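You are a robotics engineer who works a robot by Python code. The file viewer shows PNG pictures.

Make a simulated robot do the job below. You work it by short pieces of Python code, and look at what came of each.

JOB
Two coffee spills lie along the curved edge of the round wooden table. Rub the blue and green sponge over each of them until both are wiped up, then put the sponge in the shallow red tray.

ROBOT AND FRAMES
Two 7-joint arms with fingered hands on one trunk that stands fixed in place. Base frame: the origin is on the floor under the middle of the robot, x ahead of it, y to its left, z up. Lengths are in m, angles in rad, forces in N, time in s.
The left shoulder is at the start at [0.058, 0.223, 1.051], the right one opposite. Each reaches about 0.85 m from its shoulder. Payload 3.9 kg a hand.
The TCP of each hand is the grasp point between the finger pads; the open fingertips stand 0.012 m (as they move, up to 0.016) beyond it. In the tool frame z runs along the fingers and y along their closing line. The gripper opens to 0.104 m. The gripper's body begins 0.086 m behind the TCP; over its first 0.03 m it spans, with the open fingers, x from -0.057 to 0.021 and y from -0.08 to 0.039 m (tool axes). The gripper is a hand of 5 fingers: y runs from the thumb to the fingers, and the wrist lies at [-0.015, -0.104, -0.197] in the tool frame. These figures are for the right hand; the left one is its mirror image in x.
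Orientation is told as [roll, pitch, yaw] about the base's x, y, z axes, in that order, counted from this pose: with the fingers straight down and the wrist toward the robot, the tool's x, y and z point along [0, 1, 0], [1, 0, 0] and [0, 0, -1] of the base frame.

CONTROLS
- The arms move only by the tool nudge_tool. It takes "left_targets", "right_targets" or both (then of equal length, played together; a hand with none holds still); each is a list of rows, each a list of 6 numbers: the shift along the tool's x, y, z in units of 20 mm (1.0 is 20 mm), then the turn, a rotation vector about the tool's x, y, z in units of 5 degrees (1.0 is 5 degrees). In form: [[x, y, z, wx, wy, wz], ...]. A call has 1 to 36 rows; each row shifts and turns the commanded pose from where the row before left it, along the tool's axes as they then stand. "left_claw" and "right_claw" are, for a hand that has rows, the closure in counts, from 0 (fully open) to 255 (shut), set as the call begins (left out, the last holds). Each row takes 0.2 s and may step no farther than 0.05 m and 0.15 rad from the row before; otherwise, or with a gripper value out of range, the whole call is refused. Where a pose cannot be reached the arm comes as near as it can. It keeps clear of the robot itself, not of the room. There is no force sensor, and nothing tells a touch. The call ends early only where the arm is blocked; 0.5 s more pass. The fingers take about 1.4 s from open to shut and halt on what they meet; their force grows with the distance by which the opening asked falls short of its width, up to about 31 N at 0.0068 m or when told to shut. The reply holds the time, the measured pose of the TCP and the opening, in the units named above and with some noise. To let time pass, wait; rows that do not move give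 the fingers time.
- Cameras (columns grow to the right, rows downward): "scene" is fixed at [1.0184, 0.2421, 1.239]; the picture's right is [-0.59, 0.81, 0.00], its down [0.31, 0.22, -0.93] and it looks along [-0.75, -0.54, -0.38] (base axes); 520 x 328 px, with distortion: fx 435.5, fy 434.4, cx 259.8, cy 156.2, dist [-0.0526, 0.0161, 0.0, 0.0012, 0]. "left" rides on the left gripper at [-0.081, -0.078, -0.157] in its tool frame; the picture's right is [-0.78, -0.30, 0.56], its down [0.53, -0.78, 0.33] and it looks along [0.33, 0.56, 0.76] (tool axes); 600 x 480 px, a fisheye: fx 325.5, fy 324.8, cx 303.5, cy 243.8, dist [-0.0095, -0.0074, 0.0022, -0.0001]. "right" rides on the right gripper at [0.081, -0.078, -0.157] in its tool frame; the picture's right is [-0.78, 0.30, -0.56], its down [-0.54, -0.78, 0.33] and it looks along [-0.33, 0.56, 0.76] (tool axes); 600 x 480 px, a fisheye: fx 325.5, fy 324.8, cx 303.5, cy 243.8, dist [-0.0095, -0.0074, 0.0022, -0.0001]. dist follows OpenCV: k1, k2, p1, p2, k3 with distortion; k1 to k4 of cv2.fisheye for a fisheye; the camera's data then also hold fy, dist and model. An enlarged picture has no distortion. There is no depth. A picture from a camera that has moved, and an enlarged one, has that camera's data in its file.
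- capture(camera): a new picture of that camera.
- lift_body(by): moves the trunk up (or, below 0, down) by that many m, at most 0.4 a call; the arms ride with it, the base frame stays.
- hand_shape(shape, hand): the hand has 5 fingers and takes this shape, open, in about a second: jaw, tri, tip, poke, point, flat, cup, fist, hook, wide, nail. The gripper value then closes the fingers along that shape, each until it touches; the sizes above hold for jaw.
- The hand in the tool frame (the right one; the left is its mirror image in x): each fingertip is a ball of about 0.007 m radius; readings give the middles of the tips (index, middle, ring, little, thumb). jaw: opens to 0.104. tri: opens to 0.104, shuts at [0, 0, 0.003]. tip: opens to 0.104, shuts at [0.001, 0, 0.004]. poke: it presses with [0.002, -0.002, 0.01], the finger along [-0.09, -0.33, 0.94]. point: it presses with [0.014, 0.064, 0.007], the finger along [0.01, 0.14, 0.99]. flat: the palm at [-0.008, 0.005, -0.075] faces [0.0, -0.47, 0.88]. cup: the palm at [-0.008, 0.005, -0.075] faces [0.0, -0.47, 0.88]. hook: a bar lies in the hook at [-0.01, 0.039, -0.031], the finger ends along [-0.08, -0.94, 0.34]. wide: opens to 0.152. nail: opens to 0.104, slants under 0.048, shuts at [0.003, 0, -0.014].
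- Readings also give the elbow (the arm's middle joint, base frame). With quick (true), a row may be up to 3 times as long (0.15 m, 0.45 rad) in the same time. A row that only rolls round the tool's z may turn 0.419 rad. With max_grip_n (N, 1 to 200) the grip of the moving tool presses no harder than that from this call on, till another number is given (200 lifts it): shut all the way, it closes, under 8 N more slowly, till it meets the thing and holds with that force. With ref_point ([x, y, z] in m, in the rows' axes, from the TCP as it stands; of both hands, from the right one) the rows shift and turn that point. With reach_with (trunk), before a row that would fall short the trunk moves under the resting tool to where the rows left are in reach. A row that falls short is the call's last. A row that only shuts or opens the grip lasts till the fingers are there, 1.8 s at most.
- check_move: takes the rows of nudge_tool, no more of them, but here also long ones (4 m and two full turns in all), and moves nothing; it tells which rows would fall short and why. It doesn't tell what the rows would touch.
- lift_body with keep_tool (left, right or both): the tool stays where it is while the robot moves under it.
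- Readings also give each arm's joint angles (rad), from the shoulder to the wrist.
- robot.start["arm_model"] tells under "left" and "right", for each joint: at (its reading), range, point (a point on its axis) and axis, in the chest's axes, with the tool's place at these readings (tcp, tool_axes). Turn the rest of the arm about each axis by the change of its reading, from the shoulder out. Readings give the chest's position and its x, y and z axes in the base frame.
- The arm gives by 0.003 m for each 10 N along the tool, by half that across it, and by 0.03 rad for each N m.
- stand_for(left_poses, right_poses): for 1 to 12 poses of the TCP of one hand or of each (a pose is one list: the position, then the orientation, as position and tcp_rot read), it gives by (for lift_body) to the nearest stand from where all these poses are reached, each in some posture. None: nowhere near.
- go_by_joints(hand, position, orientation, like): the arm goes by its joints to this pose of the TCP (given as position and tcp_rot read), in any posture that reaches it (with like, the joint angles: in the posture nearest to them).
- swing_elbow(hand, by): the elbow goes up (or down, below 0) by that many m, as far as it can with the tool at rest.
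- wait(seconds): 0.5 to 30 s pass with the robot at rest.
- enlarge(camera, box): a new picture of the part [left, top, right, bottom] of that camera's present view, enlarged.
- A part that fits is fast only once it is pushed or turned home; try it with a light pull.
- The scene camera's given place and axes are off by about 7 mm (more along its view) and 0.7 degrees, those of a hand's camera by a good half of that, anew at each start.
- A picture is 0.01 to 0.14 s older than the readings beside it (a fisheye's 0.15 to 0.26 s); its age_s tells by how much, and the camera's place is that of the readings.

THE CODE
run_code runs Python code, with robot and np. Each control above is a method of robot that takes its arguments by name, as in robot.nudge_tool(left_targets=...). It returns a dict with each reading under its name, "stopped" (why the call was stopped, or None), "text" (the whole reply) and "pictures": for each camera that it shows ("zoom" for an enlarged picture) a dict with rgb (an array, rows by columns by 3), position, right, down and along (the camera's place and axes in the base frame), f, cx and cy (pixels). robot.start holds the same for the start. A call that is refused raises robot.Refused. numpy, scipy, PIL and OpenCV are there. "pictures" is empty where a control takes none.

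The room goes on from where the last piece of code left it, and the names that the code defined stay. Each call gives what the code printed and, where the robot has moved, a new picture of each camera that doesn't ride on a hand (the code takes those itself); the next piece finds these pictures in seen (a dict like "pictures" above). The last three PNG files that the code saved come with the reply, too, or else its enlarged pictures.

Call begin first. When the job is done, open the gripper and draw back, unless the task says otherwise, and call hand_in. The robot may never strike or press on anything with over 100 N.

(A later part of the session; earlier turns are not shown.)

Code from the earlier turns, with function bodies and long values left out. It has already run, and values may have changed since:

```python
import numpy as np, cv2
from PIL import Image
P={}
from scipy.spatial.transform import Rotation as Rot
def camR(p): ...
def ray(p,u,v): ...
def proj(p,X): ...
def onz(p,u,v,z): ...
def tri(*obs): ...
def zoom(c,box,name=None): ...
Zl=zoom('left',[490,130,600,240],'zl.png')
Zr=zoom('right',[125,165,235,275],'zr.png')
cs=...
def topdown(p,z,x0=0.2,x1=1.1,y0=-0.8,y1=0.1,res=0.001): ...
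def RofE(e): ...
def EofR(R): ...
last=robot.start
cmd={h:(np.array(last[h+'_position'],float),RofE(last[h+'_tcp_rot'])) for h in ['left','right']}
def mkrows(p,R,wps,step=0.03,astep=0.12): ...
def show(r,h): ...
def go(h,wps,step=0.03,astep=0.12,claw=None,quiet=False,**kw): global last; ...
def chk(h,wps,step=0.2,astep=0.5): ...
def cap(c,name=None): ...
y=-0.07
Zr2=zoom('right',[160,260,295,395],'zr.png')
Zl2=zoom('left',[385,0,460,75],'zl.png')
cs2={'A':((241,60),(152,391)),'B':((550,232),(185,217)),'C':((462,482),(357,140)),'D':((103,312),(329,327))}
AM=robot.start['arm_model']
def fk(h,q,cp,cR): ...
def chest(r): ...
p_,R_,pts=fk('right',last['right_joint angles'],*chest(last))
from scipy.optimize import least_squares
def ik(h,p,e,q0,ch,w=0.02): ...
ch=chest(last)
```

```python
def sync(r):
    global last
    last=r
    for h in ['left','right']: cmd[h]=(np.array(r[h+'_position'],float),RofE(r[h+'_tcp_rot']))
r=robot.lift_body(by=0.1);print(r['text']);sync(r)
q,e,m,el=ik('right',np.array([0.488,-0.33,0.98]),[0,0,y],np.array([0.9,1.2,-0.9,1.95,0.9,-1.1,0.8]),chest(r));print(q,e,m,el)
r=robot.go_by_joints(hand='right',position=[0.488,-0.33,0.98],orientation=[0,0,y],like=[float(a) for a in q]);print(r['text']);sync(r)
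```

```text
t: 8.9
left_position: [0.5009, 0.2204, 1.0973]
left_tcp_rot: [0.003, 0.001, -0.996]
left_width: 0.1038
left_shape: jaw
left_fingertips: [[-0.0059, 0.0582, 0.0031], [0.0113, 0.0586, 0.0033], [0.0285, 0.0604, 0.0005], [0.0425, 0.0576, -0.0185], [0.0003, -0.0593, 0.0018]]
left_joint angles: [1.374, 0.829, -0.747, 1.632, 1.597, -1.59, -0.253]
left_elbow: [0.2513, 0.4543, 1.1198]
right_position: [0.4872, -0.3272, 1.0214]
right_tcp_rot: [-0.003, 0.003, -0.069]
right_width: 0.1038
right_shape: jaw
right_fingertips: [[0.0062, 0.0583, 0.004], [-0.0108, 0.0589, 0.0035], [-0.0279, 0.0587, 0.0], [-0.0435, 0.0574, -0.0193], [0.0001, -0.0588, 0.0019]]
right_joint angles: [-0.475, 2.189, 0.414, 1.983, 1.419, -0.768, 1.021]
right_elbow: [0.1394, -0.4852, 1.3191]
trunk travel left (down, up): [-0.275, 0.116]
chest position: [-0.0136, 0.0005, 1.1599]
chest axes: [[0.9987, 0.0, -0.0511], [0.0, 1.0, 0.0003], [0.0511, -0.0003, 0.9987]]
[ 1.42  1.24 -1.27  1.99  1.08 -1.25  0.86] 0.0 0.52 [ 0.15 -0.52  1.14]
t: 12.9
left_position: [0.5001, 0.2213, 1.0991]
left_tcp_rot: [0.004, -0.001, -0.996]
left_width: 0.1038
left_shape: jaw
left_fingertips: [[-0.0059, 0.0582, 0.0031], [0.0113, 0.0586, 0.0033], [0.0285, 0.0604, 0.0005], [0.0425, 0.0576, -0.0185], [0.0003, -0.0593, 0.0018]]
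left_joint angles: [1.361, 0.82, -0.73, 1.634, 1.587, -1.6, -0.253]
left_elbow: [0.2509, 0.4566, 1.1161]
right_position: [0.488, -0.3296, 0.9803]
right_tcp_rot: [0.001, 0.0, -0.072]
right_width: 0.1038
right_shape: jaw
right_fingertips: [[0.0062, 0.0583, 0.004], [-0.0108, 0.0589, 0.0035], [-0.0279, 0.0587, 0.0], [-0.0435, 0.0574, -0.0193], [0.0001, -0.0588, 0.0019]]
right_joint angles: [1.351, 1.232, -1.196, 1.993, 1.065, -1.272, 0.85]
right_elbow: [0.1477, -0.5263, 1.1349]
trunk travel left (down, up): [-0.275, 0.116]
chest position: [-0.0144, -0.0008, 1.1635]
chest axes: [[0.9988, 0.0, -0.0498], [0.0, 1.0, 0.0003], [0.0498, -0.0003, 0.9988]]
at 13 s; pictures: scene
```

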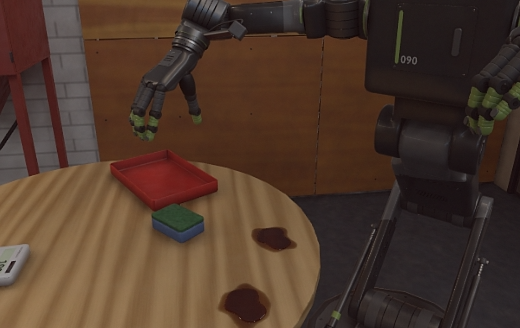

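```python
cmd['right']=(np.array([0.488,-0.33,0.98]),RofE([0,0,y]))
eL=list(Rot.from_matrix(Rot.from_euler('z',-1.0).as_matrix()@Rot.from_euler('y',-0.6).as_matrix()).as_euler('xyz'));print(eL)
chk('left',[([0.6,0.2,0.92],eL)])
go('left',[([0.6,0.2,0.92],eL)])
y=-0.075
go('right',[([0.4865,-0.329,0.84],[0,0,y])])
L2=cap('left','left.png');R2=cap('right','right.png')
```

```text
[np.float64(1.1102230246251565e-16), np.float64(-0.6), np.float64(-1.0)]
every row is in reach
left fingertips at the last pose, as now bent (base frame): [[0.62, 0.154, 0.951], [0.635, 0.162, 0.951], [0.649, 0.172, 0.954], [0.654, 0.191, 0.968], [0.573, 0.239, 0.886]]
t 15.4 left [0.5999, 0.1959, 0.9217] [-0.002, -0.602, -1.003] w 0.1038 stop None | cmd [0.6  0.2  0.92]
t 16.7 right [0.4871, -0.3301, 0.8378] [0.001, 0.004, -0.076] w 0.1038 stop None | cmd [ 0.4865 -0.329   0.84  ]
at 17 s; pictures: scene, left.png, right.png
```

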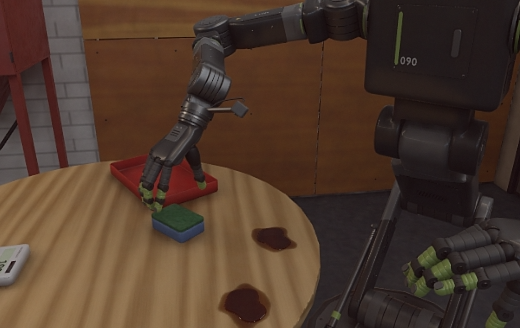

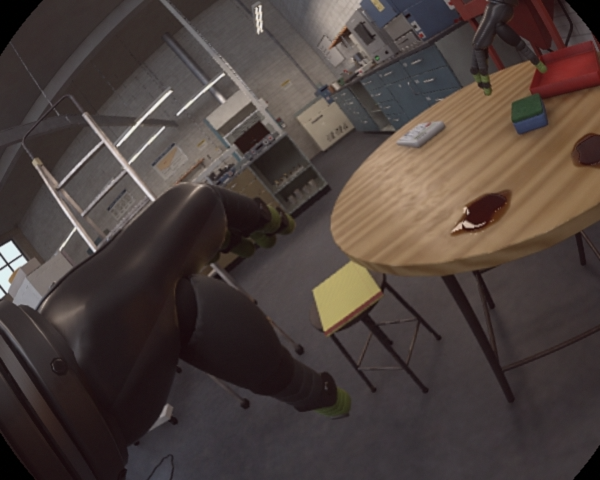

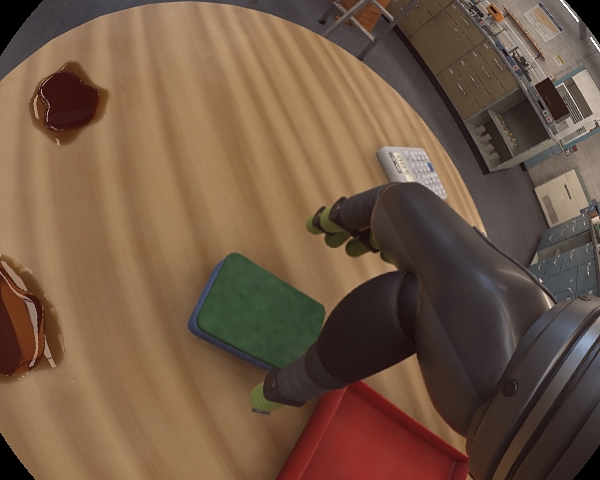

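```python
go('left',[([0.6,0.22,0.92],[0,-0.6,-1.55])])
L2=cap('left','left.png')
uv=proj(L2,[0.486,-0.335,0.80])[0];print(uv)
Zl3=zoom('left',[int(uv[0]-50),int(uv[1]-55),int(uv[0]+50),int(uv[1]+45)])
Zr3=zoom('right',[180,240,340,400])
def boxpts(c,yaw,w=0.064,l=0.093,z0=0.767,z1=0.7995):
    out=[]
    for z in [z0,z1]:
        for a,b in [(1,1),(1,-1),(-1,-1),(-1,1)]:
            out.append([c[0]+a*w/2*np.cos(yaw)-b*l/2*np.sin(yaw),c[1]+a*w/2*np.sin(yaw)+b*l/2*np.cos(yaw),z])
    return np.array(out)
def drawbox(p,B,name):
    im=p['rgb'].copy();uv=proj(p,B)
    for i,j in [(0,1),(1,2),(2,3),(3,0),(4,5),(5,6),(6,7),(7,4),(0,4),(1,5),(2,6),(3,7)]:
        cv2.line(im,tuple(int(round(a)) for a in uv[i]),tuple(int(round(a)) for a in uv[j]),(255,255,0),1)
    Image.fromarray(im).save(name)
B=boxpts([0.486,-0.335],y)
drawbox(Zl3,B,'zl.png');drawbox(Zr3,B,'zr.png')
```

```text
t 18.4 left [0.6005, 0.22, 0.9219] [-0.004, -0.603, -1.548] w 0.1038 stop None | cmd [0.6  0.22 0.92]
[401.27755398 157.80316256]
at 18 s; pictures: scene, left.png, zl.png, zr.png
```

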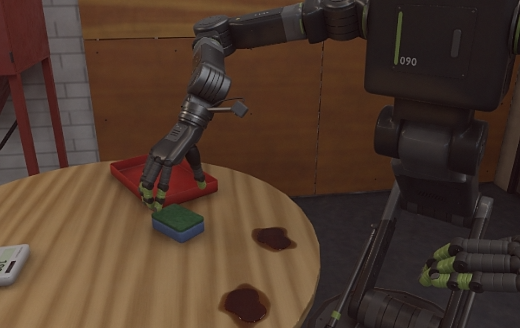

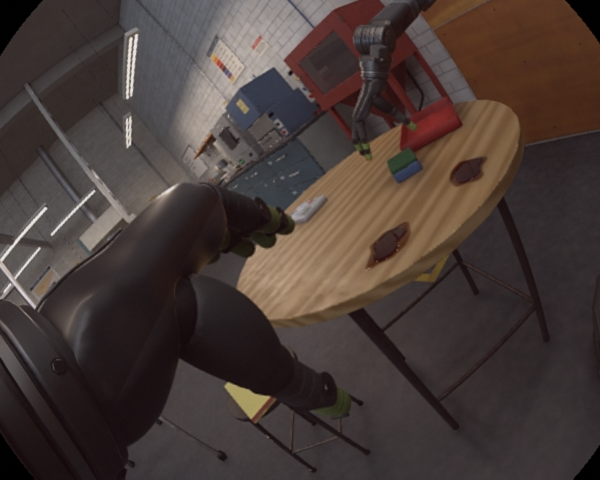

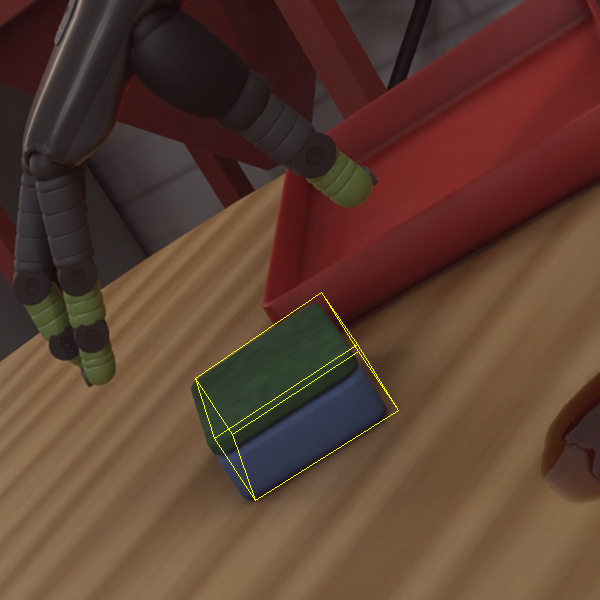

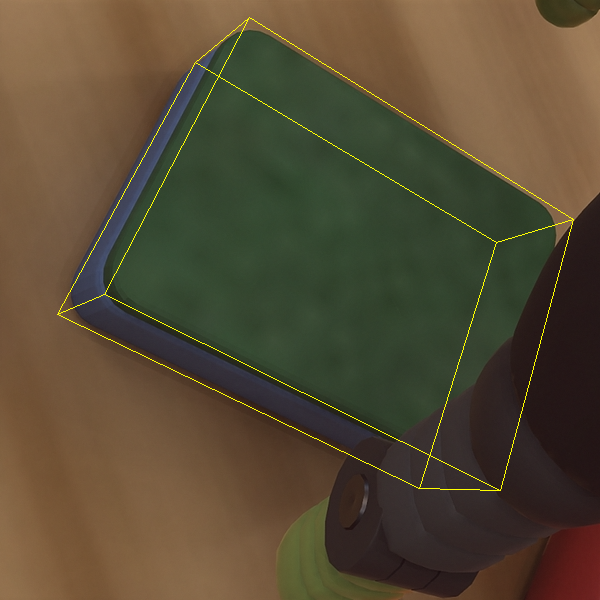

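```python
go('right',[([0.4862,-0.329,0.81],None)],step=0.015,claw=40)
go('right',[([0.4862,-0.329,0.793],None)],step=0.008)
print(last['right_fingertips'])
def lz(X,name='zl.png',s=50):
    uv=proj(L2,X)[0]
    b=[int(uv[0]-s),int(uv[1]-s),int(uv[0]+s),int(uv[1]+s)]
    z=zoom('left',b)
    up=proj(z,[X,np.array(X)+[0,0,0.02]]);d=up[1]-up[0]
    ang=np.degrees(np.arctan2(d[0],-d[1]))
    Image.fromarray(z['rgb']).rotate(ang,Image.BICUBIC).save(name)
    return z
lz([0.486,-0.335,0.80]);cap('right','right.png');zoom('scene',[125,160,235,250],'zs.png');
```

```text
t 19.5 right [0.4858, -0.3303, 0.8095] [0.001, 0.002, -0.076] w 0.0842 stop None | cmd [ 0.4862 -0.329   0.81  ]
t 20.7 right [0.4882, -0.3296, 0.793] [0.001, 0.004, -0.076] w 0.0866 stop None | cmd [ 0.4862 -0.329   0.793 ]
[[0.0063, 0.0509, 0.0038], [-0.0115, 0.0505, 0.0046], [-0.0268, 0.0504, 0.0008], [-0.0427, 0.0513, -0.0158], [-0.0005, -0.0513, 0.0029]]
at 21 s; pictures: scene, zl.png, right.png, zs.png
```

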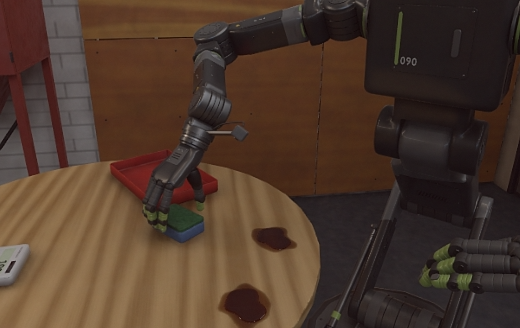

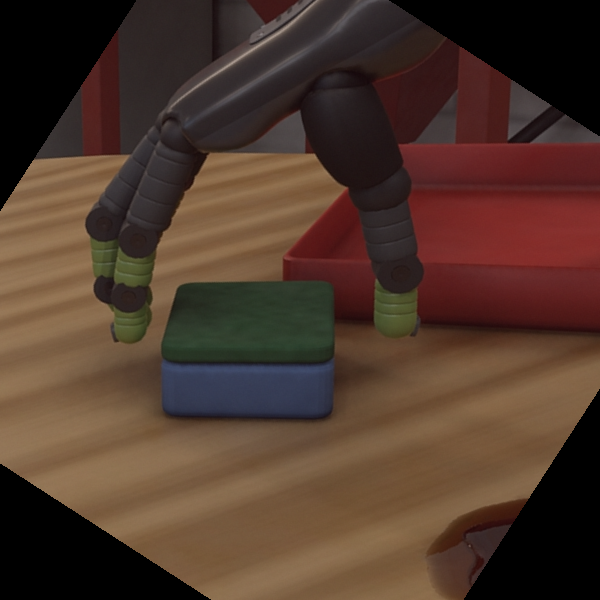

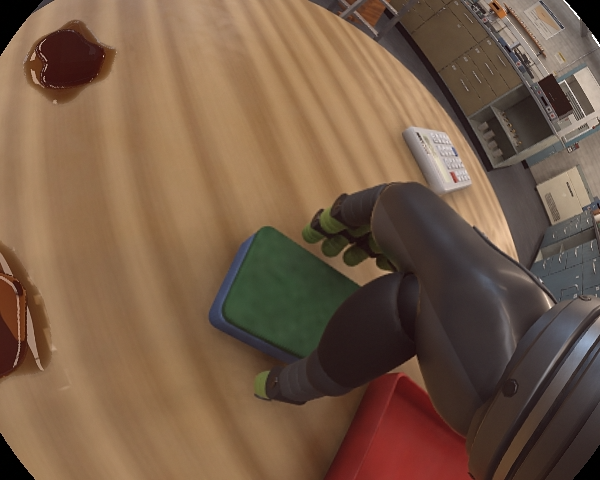

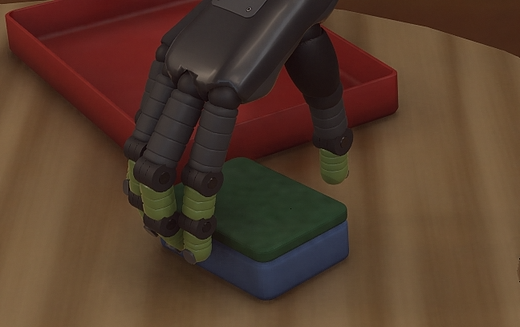

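```python
def tips(r,h='right'):
    return np.array(r[h+'_position'])+np.array(r[h+'_fingertips'])@RofE(r[h+'_tcp_rot']).T
z=lz([0.486,-0.335,0.80],s=36)
T=tips(last);print(T.round(4))
im=z['rgb'].copy()
for t in T:
    uv=proj(z,t)[0];rad=0.007*z['f']/((t-z['position'])@z['along'])
    cv2.circle(im,(int(uv[0]),int(uv[1])),int(rad),(255,0,255),1)
z2=dict(z);z2['rgb']=im;drawbox(z2,B,'zl.png')
z=zoom('right',[190,180,400,420])
im=z['rgb'].copy()
for t in T:
    uv=proj(z,t)[0];rad=0.007*z['f']/((t-z['position'])@z['along'])
    cv2.circle(im,(int(uv[0]),int(uv[1])),int(rad),(255,0,255),1)
z2=dict(z);z2['rgb']=im;drawbox(z2,B,'zr.png')
```

```text
[[ 0.5394 -0.3272  0.789 ]
 [ 0.5377 -0.3449  0.7882]
 [ 0.5364 -0.3601  0.792 ]
 [ 0.5362 -0.3761  0.8086]
 [ 0.437  -0.3262  0.7903]]
at 21 s; pictures: zl.png, zr.png
```

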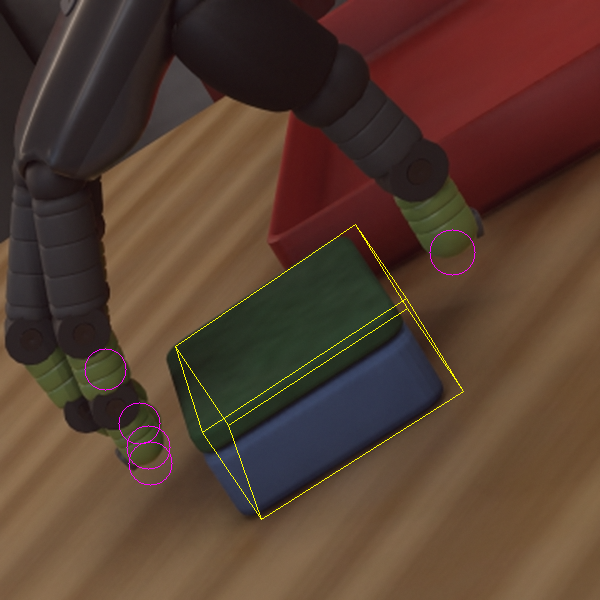

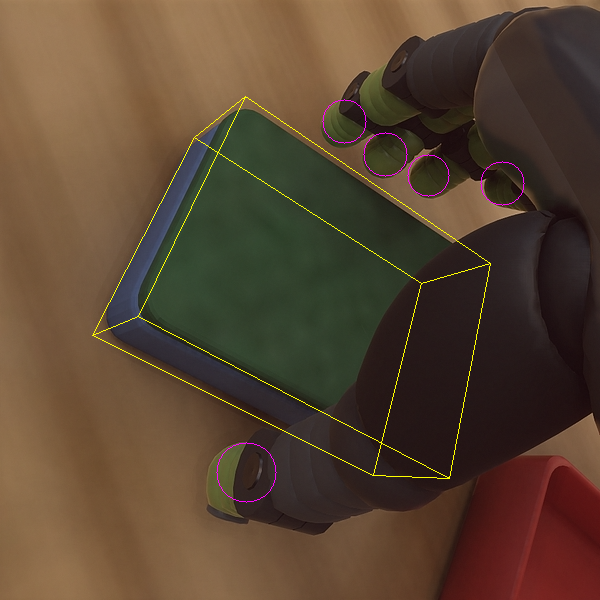

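```python
go('right',[([0.488,-0.329,0.785],None)],step=0.004)
lz([0.486,-0.335,0.79],s=36);zoom('scene',[135,180,225,250],'zs.png');
```

```text
t 21.6 right [0.4881, -0.3298, 0.7856] [0.001, 0.004, -0.076] w 0.0866 stop None | cmd [ 0.488 -0.329  0.785]
at 22 s; pictures: scene, zl.png, zs.png
```

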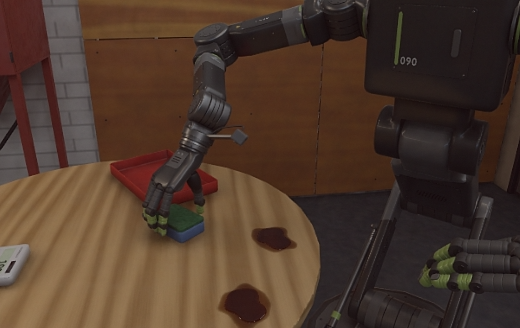

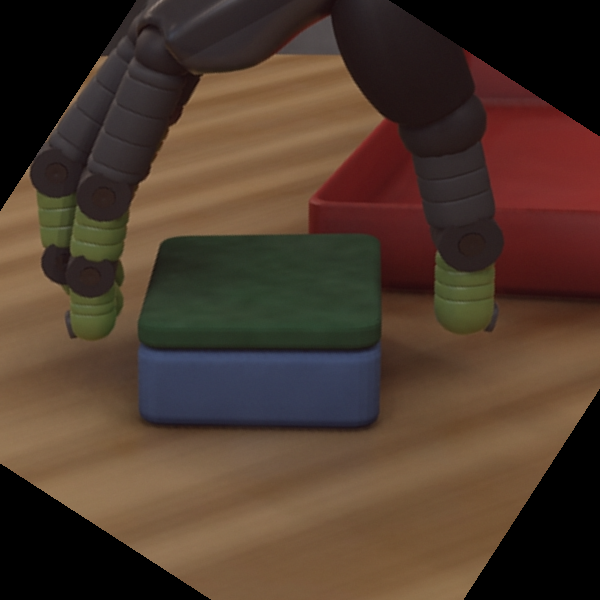

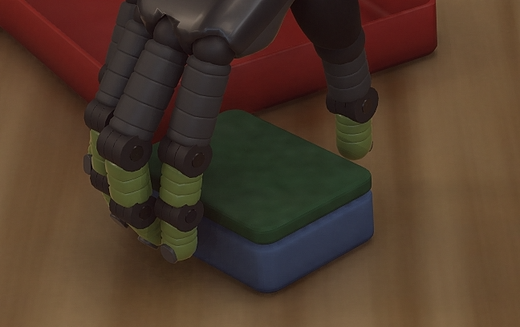

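```python
go('right',[([0.490,-0.329,0.780],None)],step=0.004)
r=robot.nudge_tool(right_targets=[[0,0,0,0,0,0]],right_claw=255,max_grip_n=22);last=r
print(r['text'])
lz([0.486,-0.335,0.79],s=36);zoom('scene',[135,180,225,250],'zs.png');G0=cap('right','right.png')
```

```text
t 22.9 right [0.4899, -0.329, 0.7793] [0.001, 0.002, -0.076] w 0.0866 stop None | cmd [ 0.49  -0.329  0.78 ]
t: 24.5
left_position: [0.6009, 0.2199, 0.9216]
left_tcp_rot: [-0.005, -0.6, -1.546]
left_width: 0.1038
left_shape: jaw
left_fingertips: [[-0.0059, 0.0582, 0.0031], [0.0113, 0.0586, 0.0033], [0.0285, 0.0604, 0.0005], [0.0425, 0.0576, -0.0185], [0.0003, -0.0593, 0.0018]]
left_joint angles: [1.297, 0.377, -0.572, 0.236, 1.885, -1.744, -1.751]
left_elbow: [0.3233, 0.3361, 1.0744]
right_position: [0.4898, -0.3289, 0.7793]
right_tcp_rot: [0.001, 0.004, -0.076]
right_width: 0.0553
right_shape: jaw
right_fingertips: [[0.0058, 0.0341, 0.0037], [-0.0108, 0.0322, 0.0038], [-0.027, 0.0317, -0.0002], [-0.0437, 0.0319, -0.0118], [0.0018, -0.0375, 0.0028]]
right_joint angles: [1.0, 1.133, -1.374, 1.827, 0.635, -0.89, 1.082]
right_elbow: [0.1549, -0.5118, 1.0698]
right joints allow a turn about the tool's z of: [2.443, -0.524]
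trunk travel left (down, up): [-0.275, 0.116]
chest position: [-0.0132, -0.0013, 1.1604]
chest axes: [[0.9987, 0.0, -0.0519], [0.0, 1.0, 0.0006], [0.0519, -0.0006, 0.9987]]
at 25 s; pictures: scene, zl.png, zs.png, right.png
```

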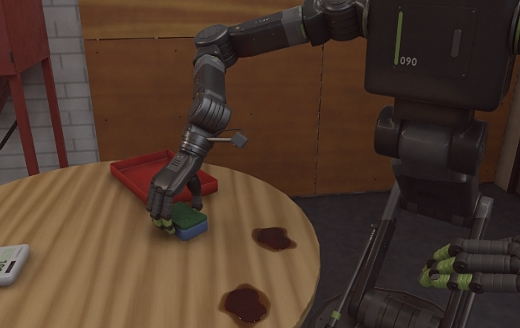

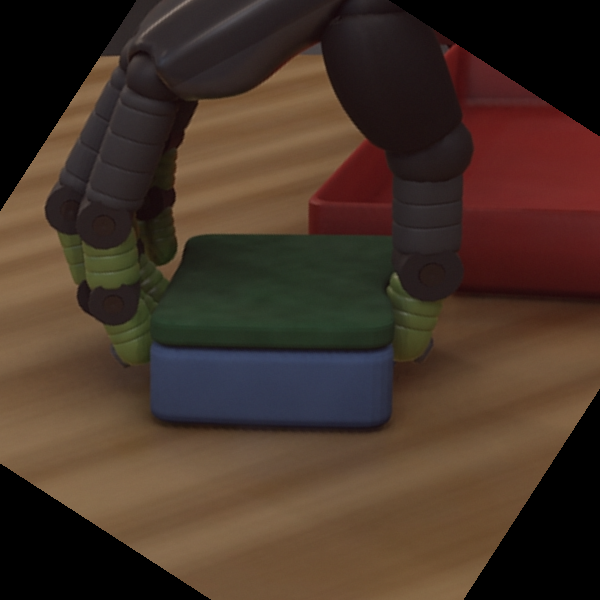

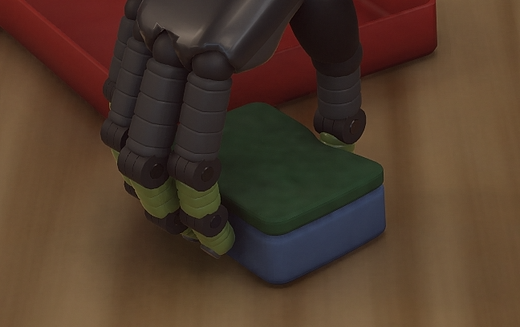

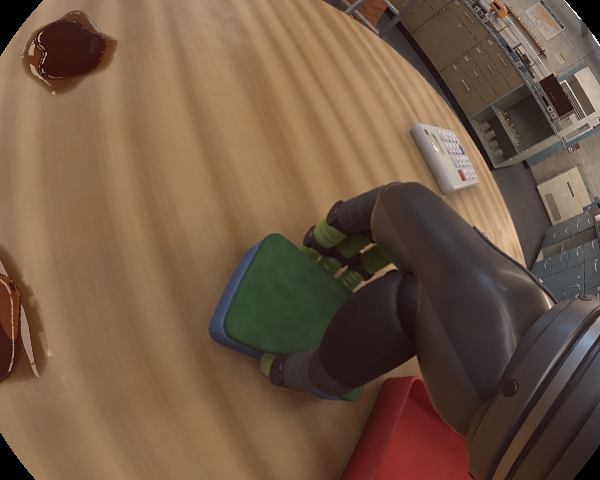

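```python
go('right',[([0.490,-0.329,0.80],None)],step=0.007)
go('right',[([0.490,-0.329,0.83],None)],step=0.015)
lz([0.486,-0.335,0.83],s=45);G1=cap('right','right.png')
chk('right',[([0.405,-0.155,0.83],[0,0,0.675]),([0.405,-0.155,0.777],None),([0.35,-0.2,0.777],None),([0.36,-0.12,0.777],None),([0.46,-0.11,0.777],None),([0.46,-0.11,0.83],None),([0.59,-0.085,0.83],[0,0,0.07]),([0.59,-0.085,0.777],None),([0.66,-0.06,0.777],None)],0.05,0.15)
Image.fromarray(topdown(P['right'],0.766,0.3,0.7,-0.3,0.05,0.0005)).save('tr.png')
```

```text
t 28.0 right [0.4885, -0.3283, 0.8012] [0.001, 0.002, -0.076] w 0.0028 stop None | cmd [ 0.49  -0.329  0.8  ]
t 28.8 right [0.4894, -0.328, 0.8306] [0.001, 0.002, -0.076] w 0.0028 stop None | cmd [ 0.49  -0.329  0.83 ]
every row is in reach
right fingertips at the last pose, as now bent (base frame): [[0.66, -0.053, 0.774], [0.661, -0.068, 0.772], [0.664, -0.088, 0.776], [0.665, -0.103, 0.789], [0.63, -0.058, 0.774]]
at 29 s; pictures: scene, zl.png, right.png, tr.png
```

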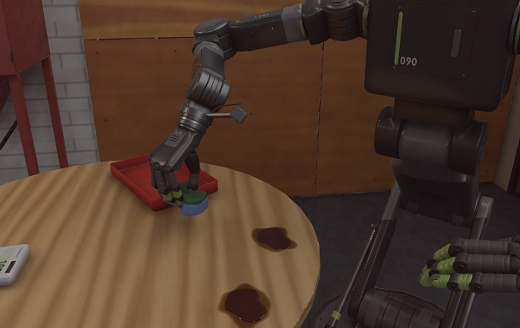

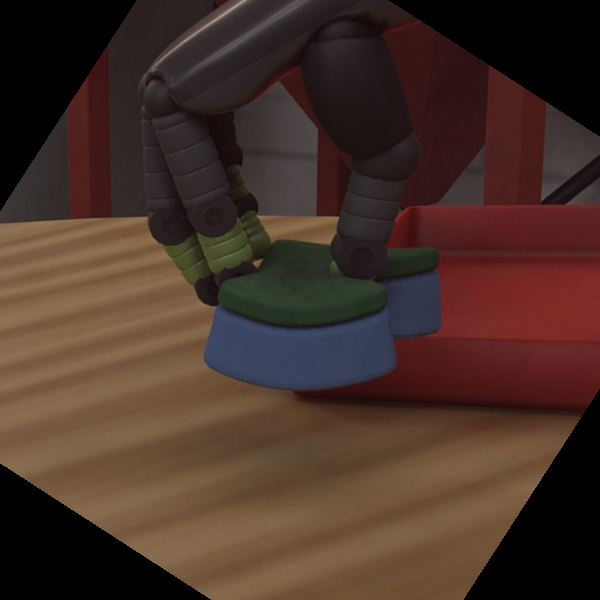

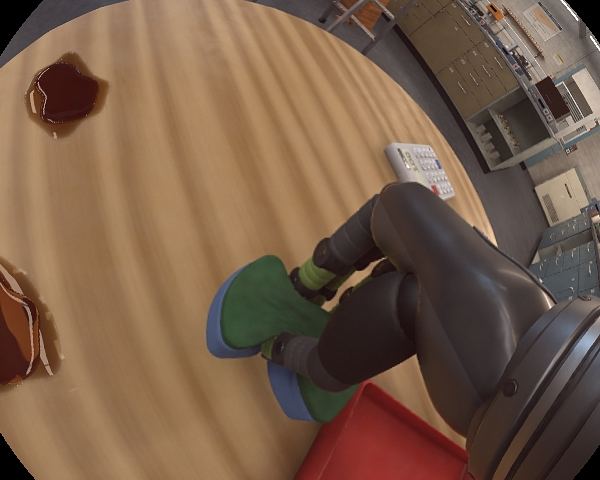

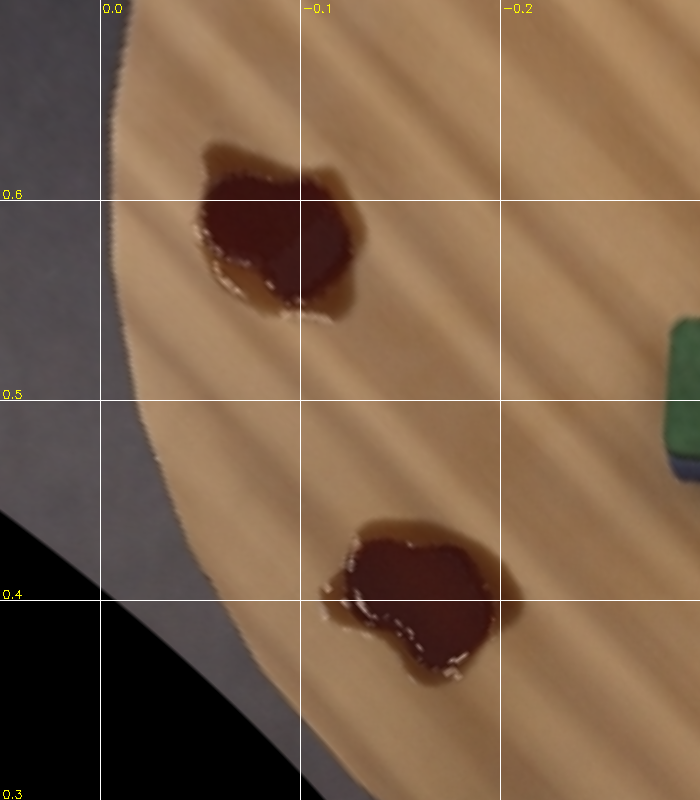

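```python
go('right',[([0.490,-0.325,0.795],None)],step=0.012)
go('right',[([0.490,-0.325,0.782],None)],step=0.005)
lz([0.486,-0.335,0.79],'zl0.png',s=40)
def claw(c,n=2,**kw):
    global last
    last=robot.nudge_tool(right_targets=[[0,0,0,0,0,0]]*n,right_claw=c,**kw)
    print('claw',c,'w',last['right_width'],last['right_position'],last['stopped'])
for c in [200,160,120,80,40]: claw(c)
robot.wait(seconds=1)
lz([0.486,-0.335,0.79],s=40);G1=cap('right','right.png')
```

```text
t 29.9 right [0.4895, -0.3244, 0.7945] [0.001, 0.002, -0.076] w 0.0028 stop None | cmd [ 0.49  -0.325  0.795]
t 30.8 right [0.4915, -0.3246, 0.7841] [0.001, 0.002, -0.076] w 0.0028 stop None | cmd [ 0.49  -0.325  0.782]
claw 200 w 0.0254 [0.4912, -0.3247, 0.7825] None
claw 160 w 0.0347 [0.4912, -0.3248, 0.7825] None
claw 120 w 0.0425 [0.4911, -0.3248, 0.7825] None
claw 80 w 0.0721 [0.4912, -0.3248, 0.7826] None
claw 40 w 0.0881 [0.4912, -0.3248, 0.7826] None
at 39 s; pictures: scene, zl0.png, zl.png, right.png
```

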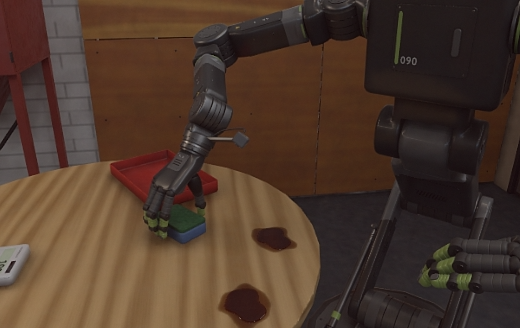

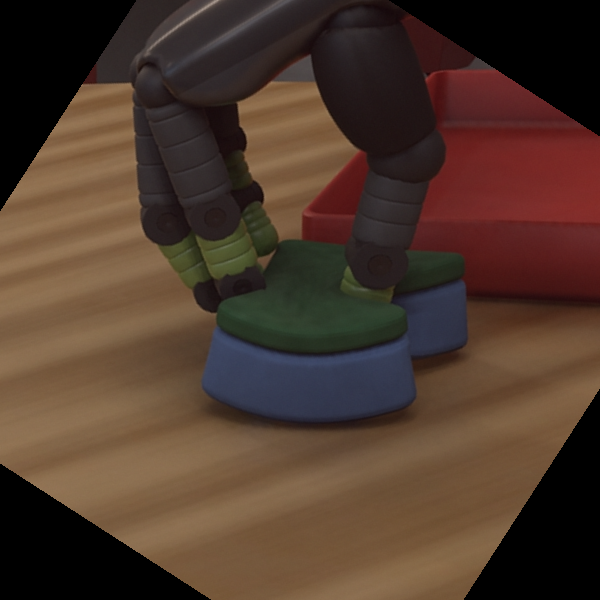

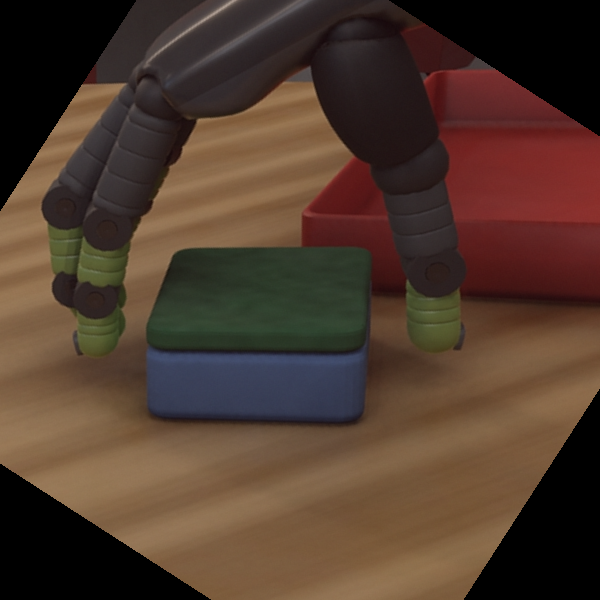

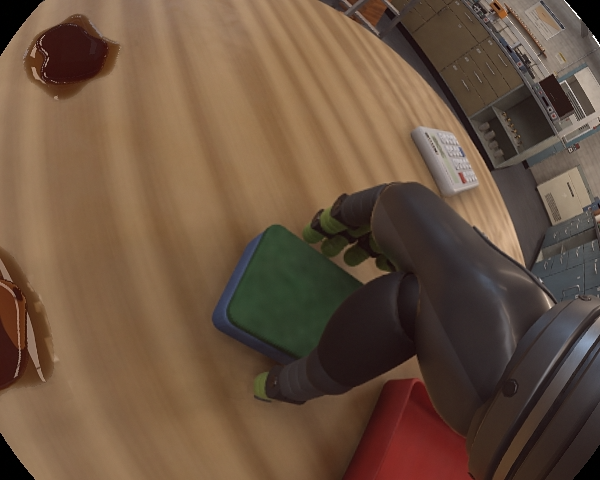

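```python
y=-0.11
go('right',[([0.489,-0.325,0.780],[0,0,y])],step=0.004)
for c in [95,115,135]:
    claw(c,3); print(last['right_fingertips'])
r=robot.wait(seconds=2);print(r['right_width'],r['right_fingertips'])
lz([0.486,-0.335,0.79],s=40);G1=cap('right','right.png');zoom('scene',[135,180,225,250],'zs.png');
```

```text
t 39.3 right [0.4888, -0.3261, 0.7786] [-0.004, -0.001, -0.109] w 0.0881 stop None | cmd [ 0.489 -0.325  0.78 ]
claw 95 w 0.0489 [0.4888, -0.3262, 0.7786] None
[[0.006, 0.0326, 0.0033], [-0.0112, 0.0307, 0.0041], [-0.0277, 0.027, 0.0], [-0.043, 0.0289, -0.0121], [0.0006, -0.0329, 0.0022]]
claw 115 w 0.0487 [0.4888, -0.3262, 0.7786] None
[[0.006, 0.0326, 0.0033], [-0.0109, 0.0335, 0.0037], [-0.0283, 0.0327, 0.0008], [-0.0416, 0.0331, -0.0114], [0.0006, -0.0294, 0.003]]
claw 135 w 0.0438 [0.4888, -0.3262, 0.7786] None
[[0.0053, 0.0294, 0.0031], [-0.0113, 0.0297, 0.003], [-0.0271, 0.0291, 0.0003], [-0.0425, 0.0312, -0.0123], [0.0021, -0.0264, 0.002]]
0.0421 [[0.0058, 0.0283, 0.0032], [-0.0114, 0.0274, 0.0035], [-0.0279, 0.0228, 0.0014], [-0.0432, 0.0243, -0.0125], [0.0009, -0.0325, 0.0026]]
at 46 s; pictures: scene, zl.png, right.png, zs.png
```

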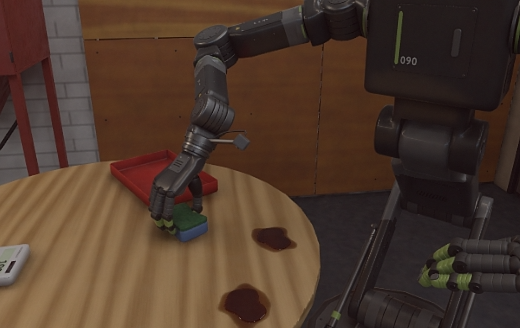

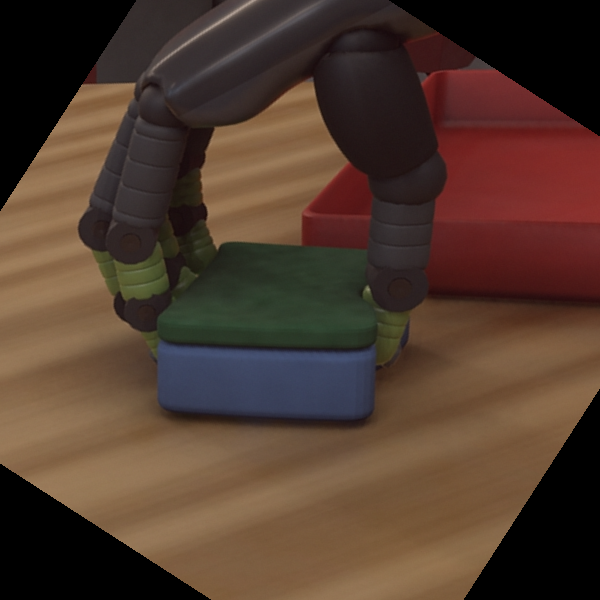

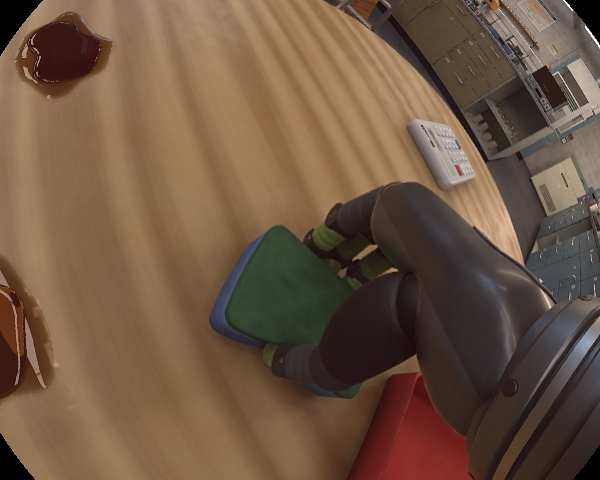

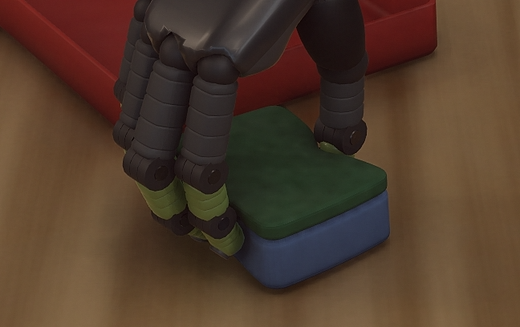

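```python
go('right',[([0.489,-0.325,0.80],None)],step=0.007)
go('right',[([0.489,-0.325,0.83],None)],step=0.015)
r=robot.wait(seconds=2);print(r['right_width'],r['right_fingertips'])
lz([0.486,-0.335,0.83],s=45);G1=cap('right','right.png');zoom('scene',[135,160,235,240],'zs.png');
```

```text
t 47.1 right [0.4885, -0.3236, 0.7992] [-0.004, -0.001, -0.109] w 0.0421 stop None | cmd [ 0.489 -0.325  0.8  ]
t 47.9 right [0.4897, -0.3254, 0.8304] [-0.004, -0.003, -0.109] w 0.0421 stop None | cmd [ 0.489 -0.325  0.83 ]
0.0421 [[0.0059, 0.0276, 0.0044], [-0.0114, 0.0274, 0.0035], [-0.0279, 0.0228, 0.0014], [-0.0432, 0.0243, -0.0125], [0.0009, -0.0325, 0.0026]]
at 50 s; pictures: scene, zl.png, right.png, zs.png
```

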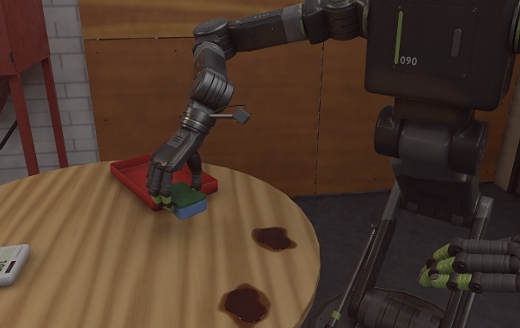

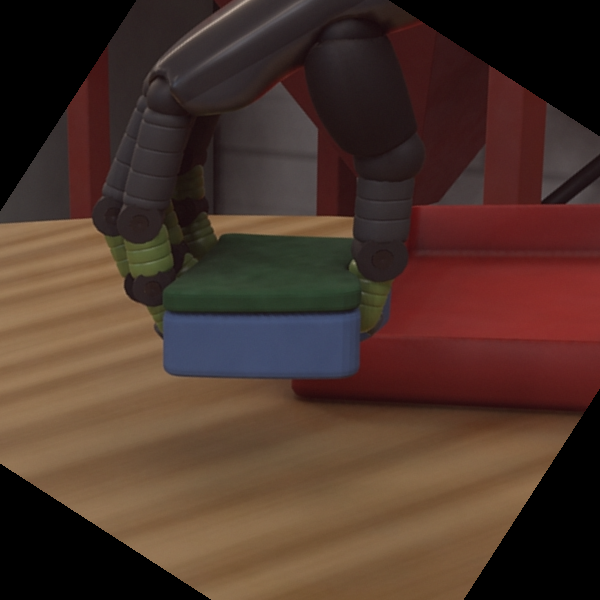

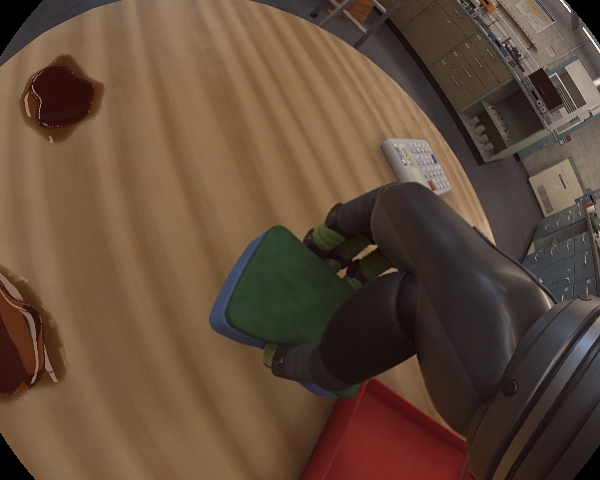

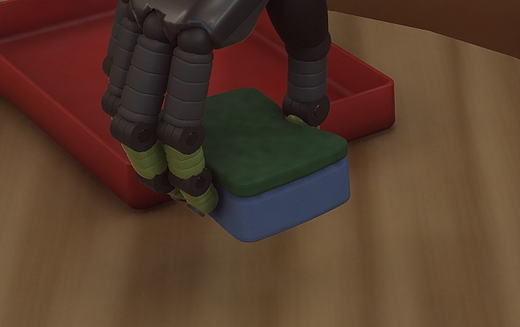

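```python
OFF=np.array([-0.007,-0.003,0])
def tcp_for(c,z,yaw):
    o=RofE([0,0,yaw])@OFF
    return [c[0]-o[0],c[1]-o[1],z]
S1=np.array([0.402,-0.160]);Y1=0.675
go('right',[(tcp_for(S1,0.83,Y1),[0,0,Y1])],step=0.025,astep=0.1)
go('right',[(tcp_for(S1,0.79,Y1),None)],step=0.012)
lz([S1[0],S1[1],0.78],'zl0.png',s=55)
go('right',[(tcp_for(S1,0.777,Y1),None)],step=0.004)
print(last['right_fingertips'],last['right_joint angles'])
lz([S1[0],S1[1],0.78],s=55);zoom('scene',[225,190,325,270],'zs.png');
```

```text
t 51.9 right [0.4019, -0.151, 0.831] [0.002, -0.001, 0.674] w 0.0421 stop None | cmd [ 0.4    -0.1527  0.83  ]
t 53.1 right [0.4006, -0.1535, 0.7906] [0.002, 0.001, 0.675] w 0.0421 stop None | cmd [ 0.4    -0.1527  0.79  ]
t 54.8 right [0.4002, -0.1519, 0.7762] [0.0, 0.0, 0.675] w 0.0421 stop None | cmd [ 0.4    -0.1527  0.777 ]
[[0.0059, 0.0276, 0.0044], [-0.0114, 0.0274, 0.0035], [-0.0279, 0.0228, 0.0014], [-0.0432, 0.0243, -0.0125], [0.0009, -0.0325, 0.0026]] [1.018, 0.995, -1.503, 2.08, 0.684, -0.794, 0.642]
at 55 s; pictures: scene, zl0.png, zl.png, zs.png
```

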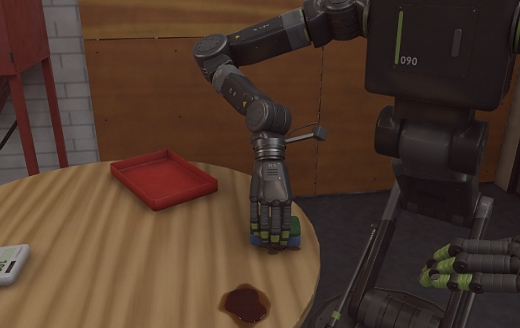

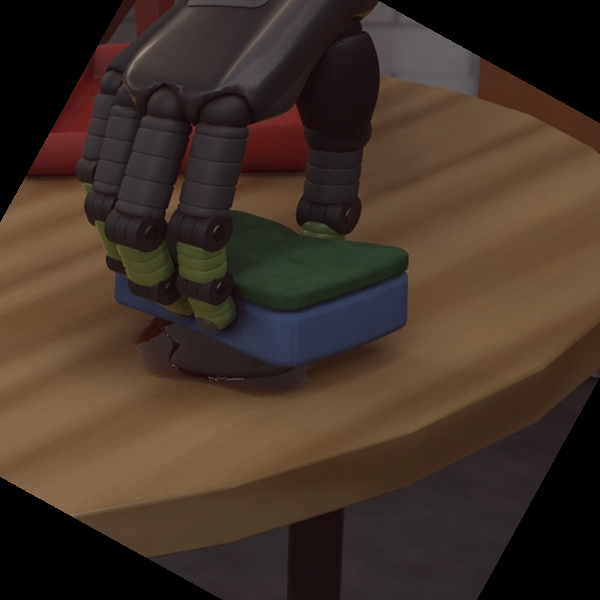

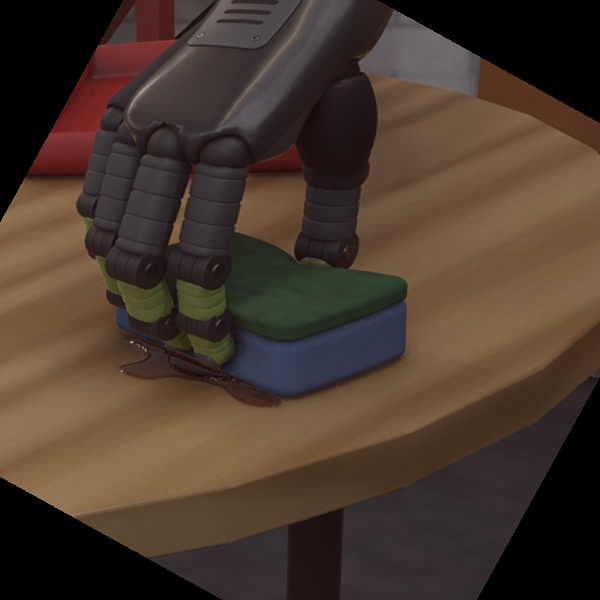

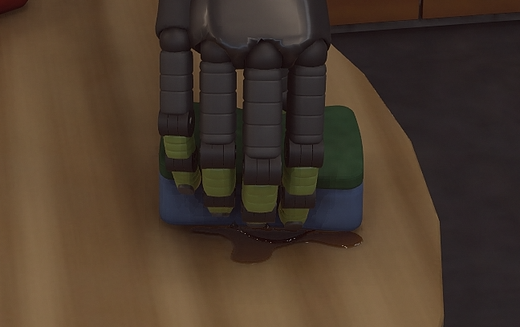

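```python
robot.wait(seconds=2)
def frame(Y): return np.array([np.cos(Y),np.sin(Y)]),np.array([-np.sin(Y),np.cos(Y)])
def rub(S,Y,pts,z,step=0.006):
    t,n=frame(Y)
    return go('right',[(tcp_for(S+a*t+b*n,z,Y),[0,0,Y]) for a,b in pts],step=step)
rub(S1,Y1,[(0.04,0)],0.777,step=0.004)
lz([S1[0],S1[1],0.78],'zl0.png',s=60)
rub(S1,Y1,[(-0.04,0)],0.777,step=0.004)
lz([S1[0],S1[1],0.78],s=60);zoom('scene',[225,190,325,270],'zs.png');
print(last['right_fingertips'])
```

```text
t 59.2 right [0.4308, -0.1279, 0.7765] [0.002, 0.001, 0.675] w 0.0422 stop None | cmd [ 0.4312 -0.1277  0.777 ]
t 63.4 right [0.3693, -0.1781, 0.7761] [0.0, 0.0, 0.675] w 0.042 stop None | cmd [ 0.3687 -0.1777  0.777 ]
[[0.0059, 0.0276, 0.0044], [-0.0114, 0.0274, 0.0035], [-0.0279, 0.0228, 0.0014], [-0.0432, 0.0243, -0.0125], [0.0017, -0.0328, 0.0034]]
at 63 s; pictures: scene, zl0.png, zl.png, zs.png
```

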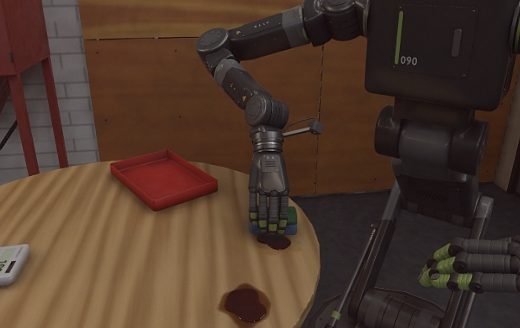

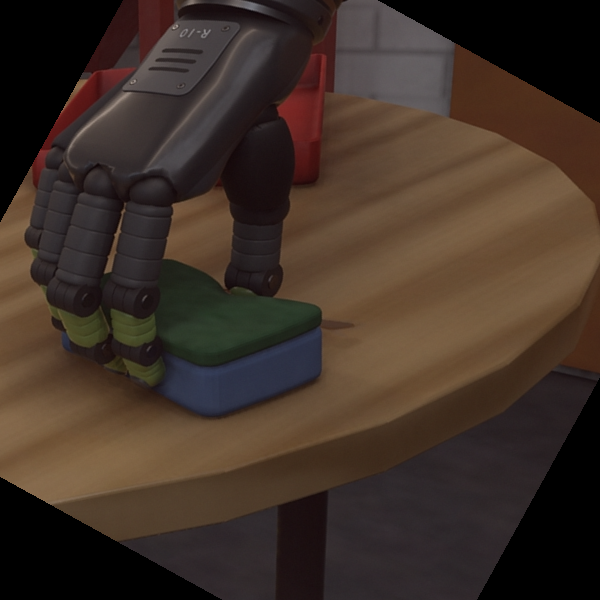

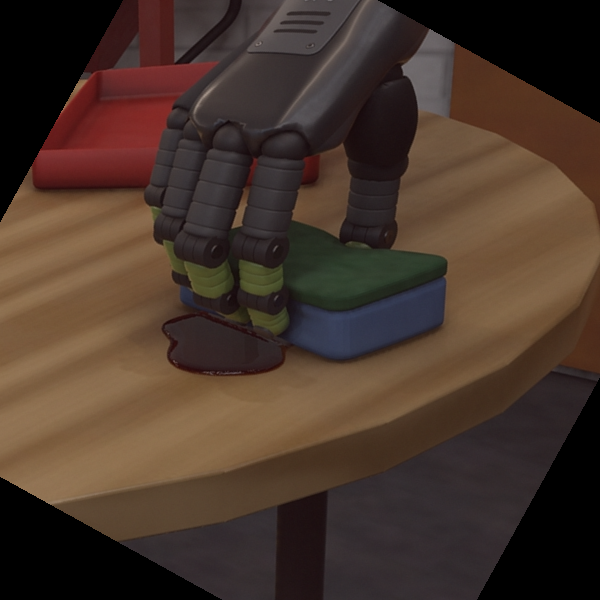

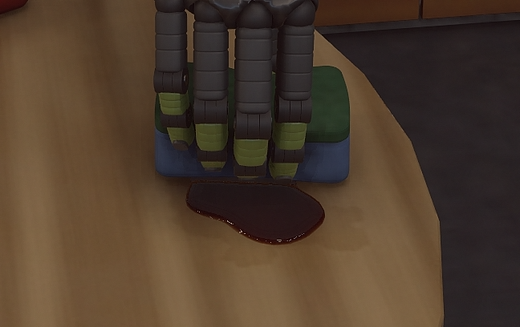

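```python
for i in range(3):
    rub(S1,Y1,[(0.045,0),(-0.045,0)],0.777,step=0.01)
    zoom('scene',[225,190,325,270],'zs%d.png'%i)
ims=[Image.open('zs%d.png'%i) for i in range(3)]
Image.fromarray(np.vstack([np.array(i) for i in ims])).save('zs.png')
lz([S1[0],S1[1],0.78],s=60);cap('right','right.png')
print(last['right_fingertips'])
```

```text
t 67.4 right [0.3641, -0.181, 0.7773] [0.0, 0.0, 0.675] w 0.0423 stop None | cmd [ 0.3648 -0.1808  0.777 ]
t 71.4 right [0.3642, -0.1819, 0.7764] [0.0, 0.0, 0.675] w 0.0424 stop None | cmd [ 0.3648 -0.1808  0.777 ]
t 75.4 right [0.3645, -0.1806, 0.777] [0.0, 0.0, 0.675] w 0.0424 stop None | cmd [ 0.3648 -0.1808  0.777 ]
[[0.0059, 0.0276, 0.0044], [-0.0114, 0.0274, 0.0035], [-0.0279, 0.0228, 0.0014], [-0.0432, 0.0243, -0.0125], [0.0005, -0.0338, 0.0025]]
at 75 s; pictures: scene, zs.png, zl.png, right.png
```

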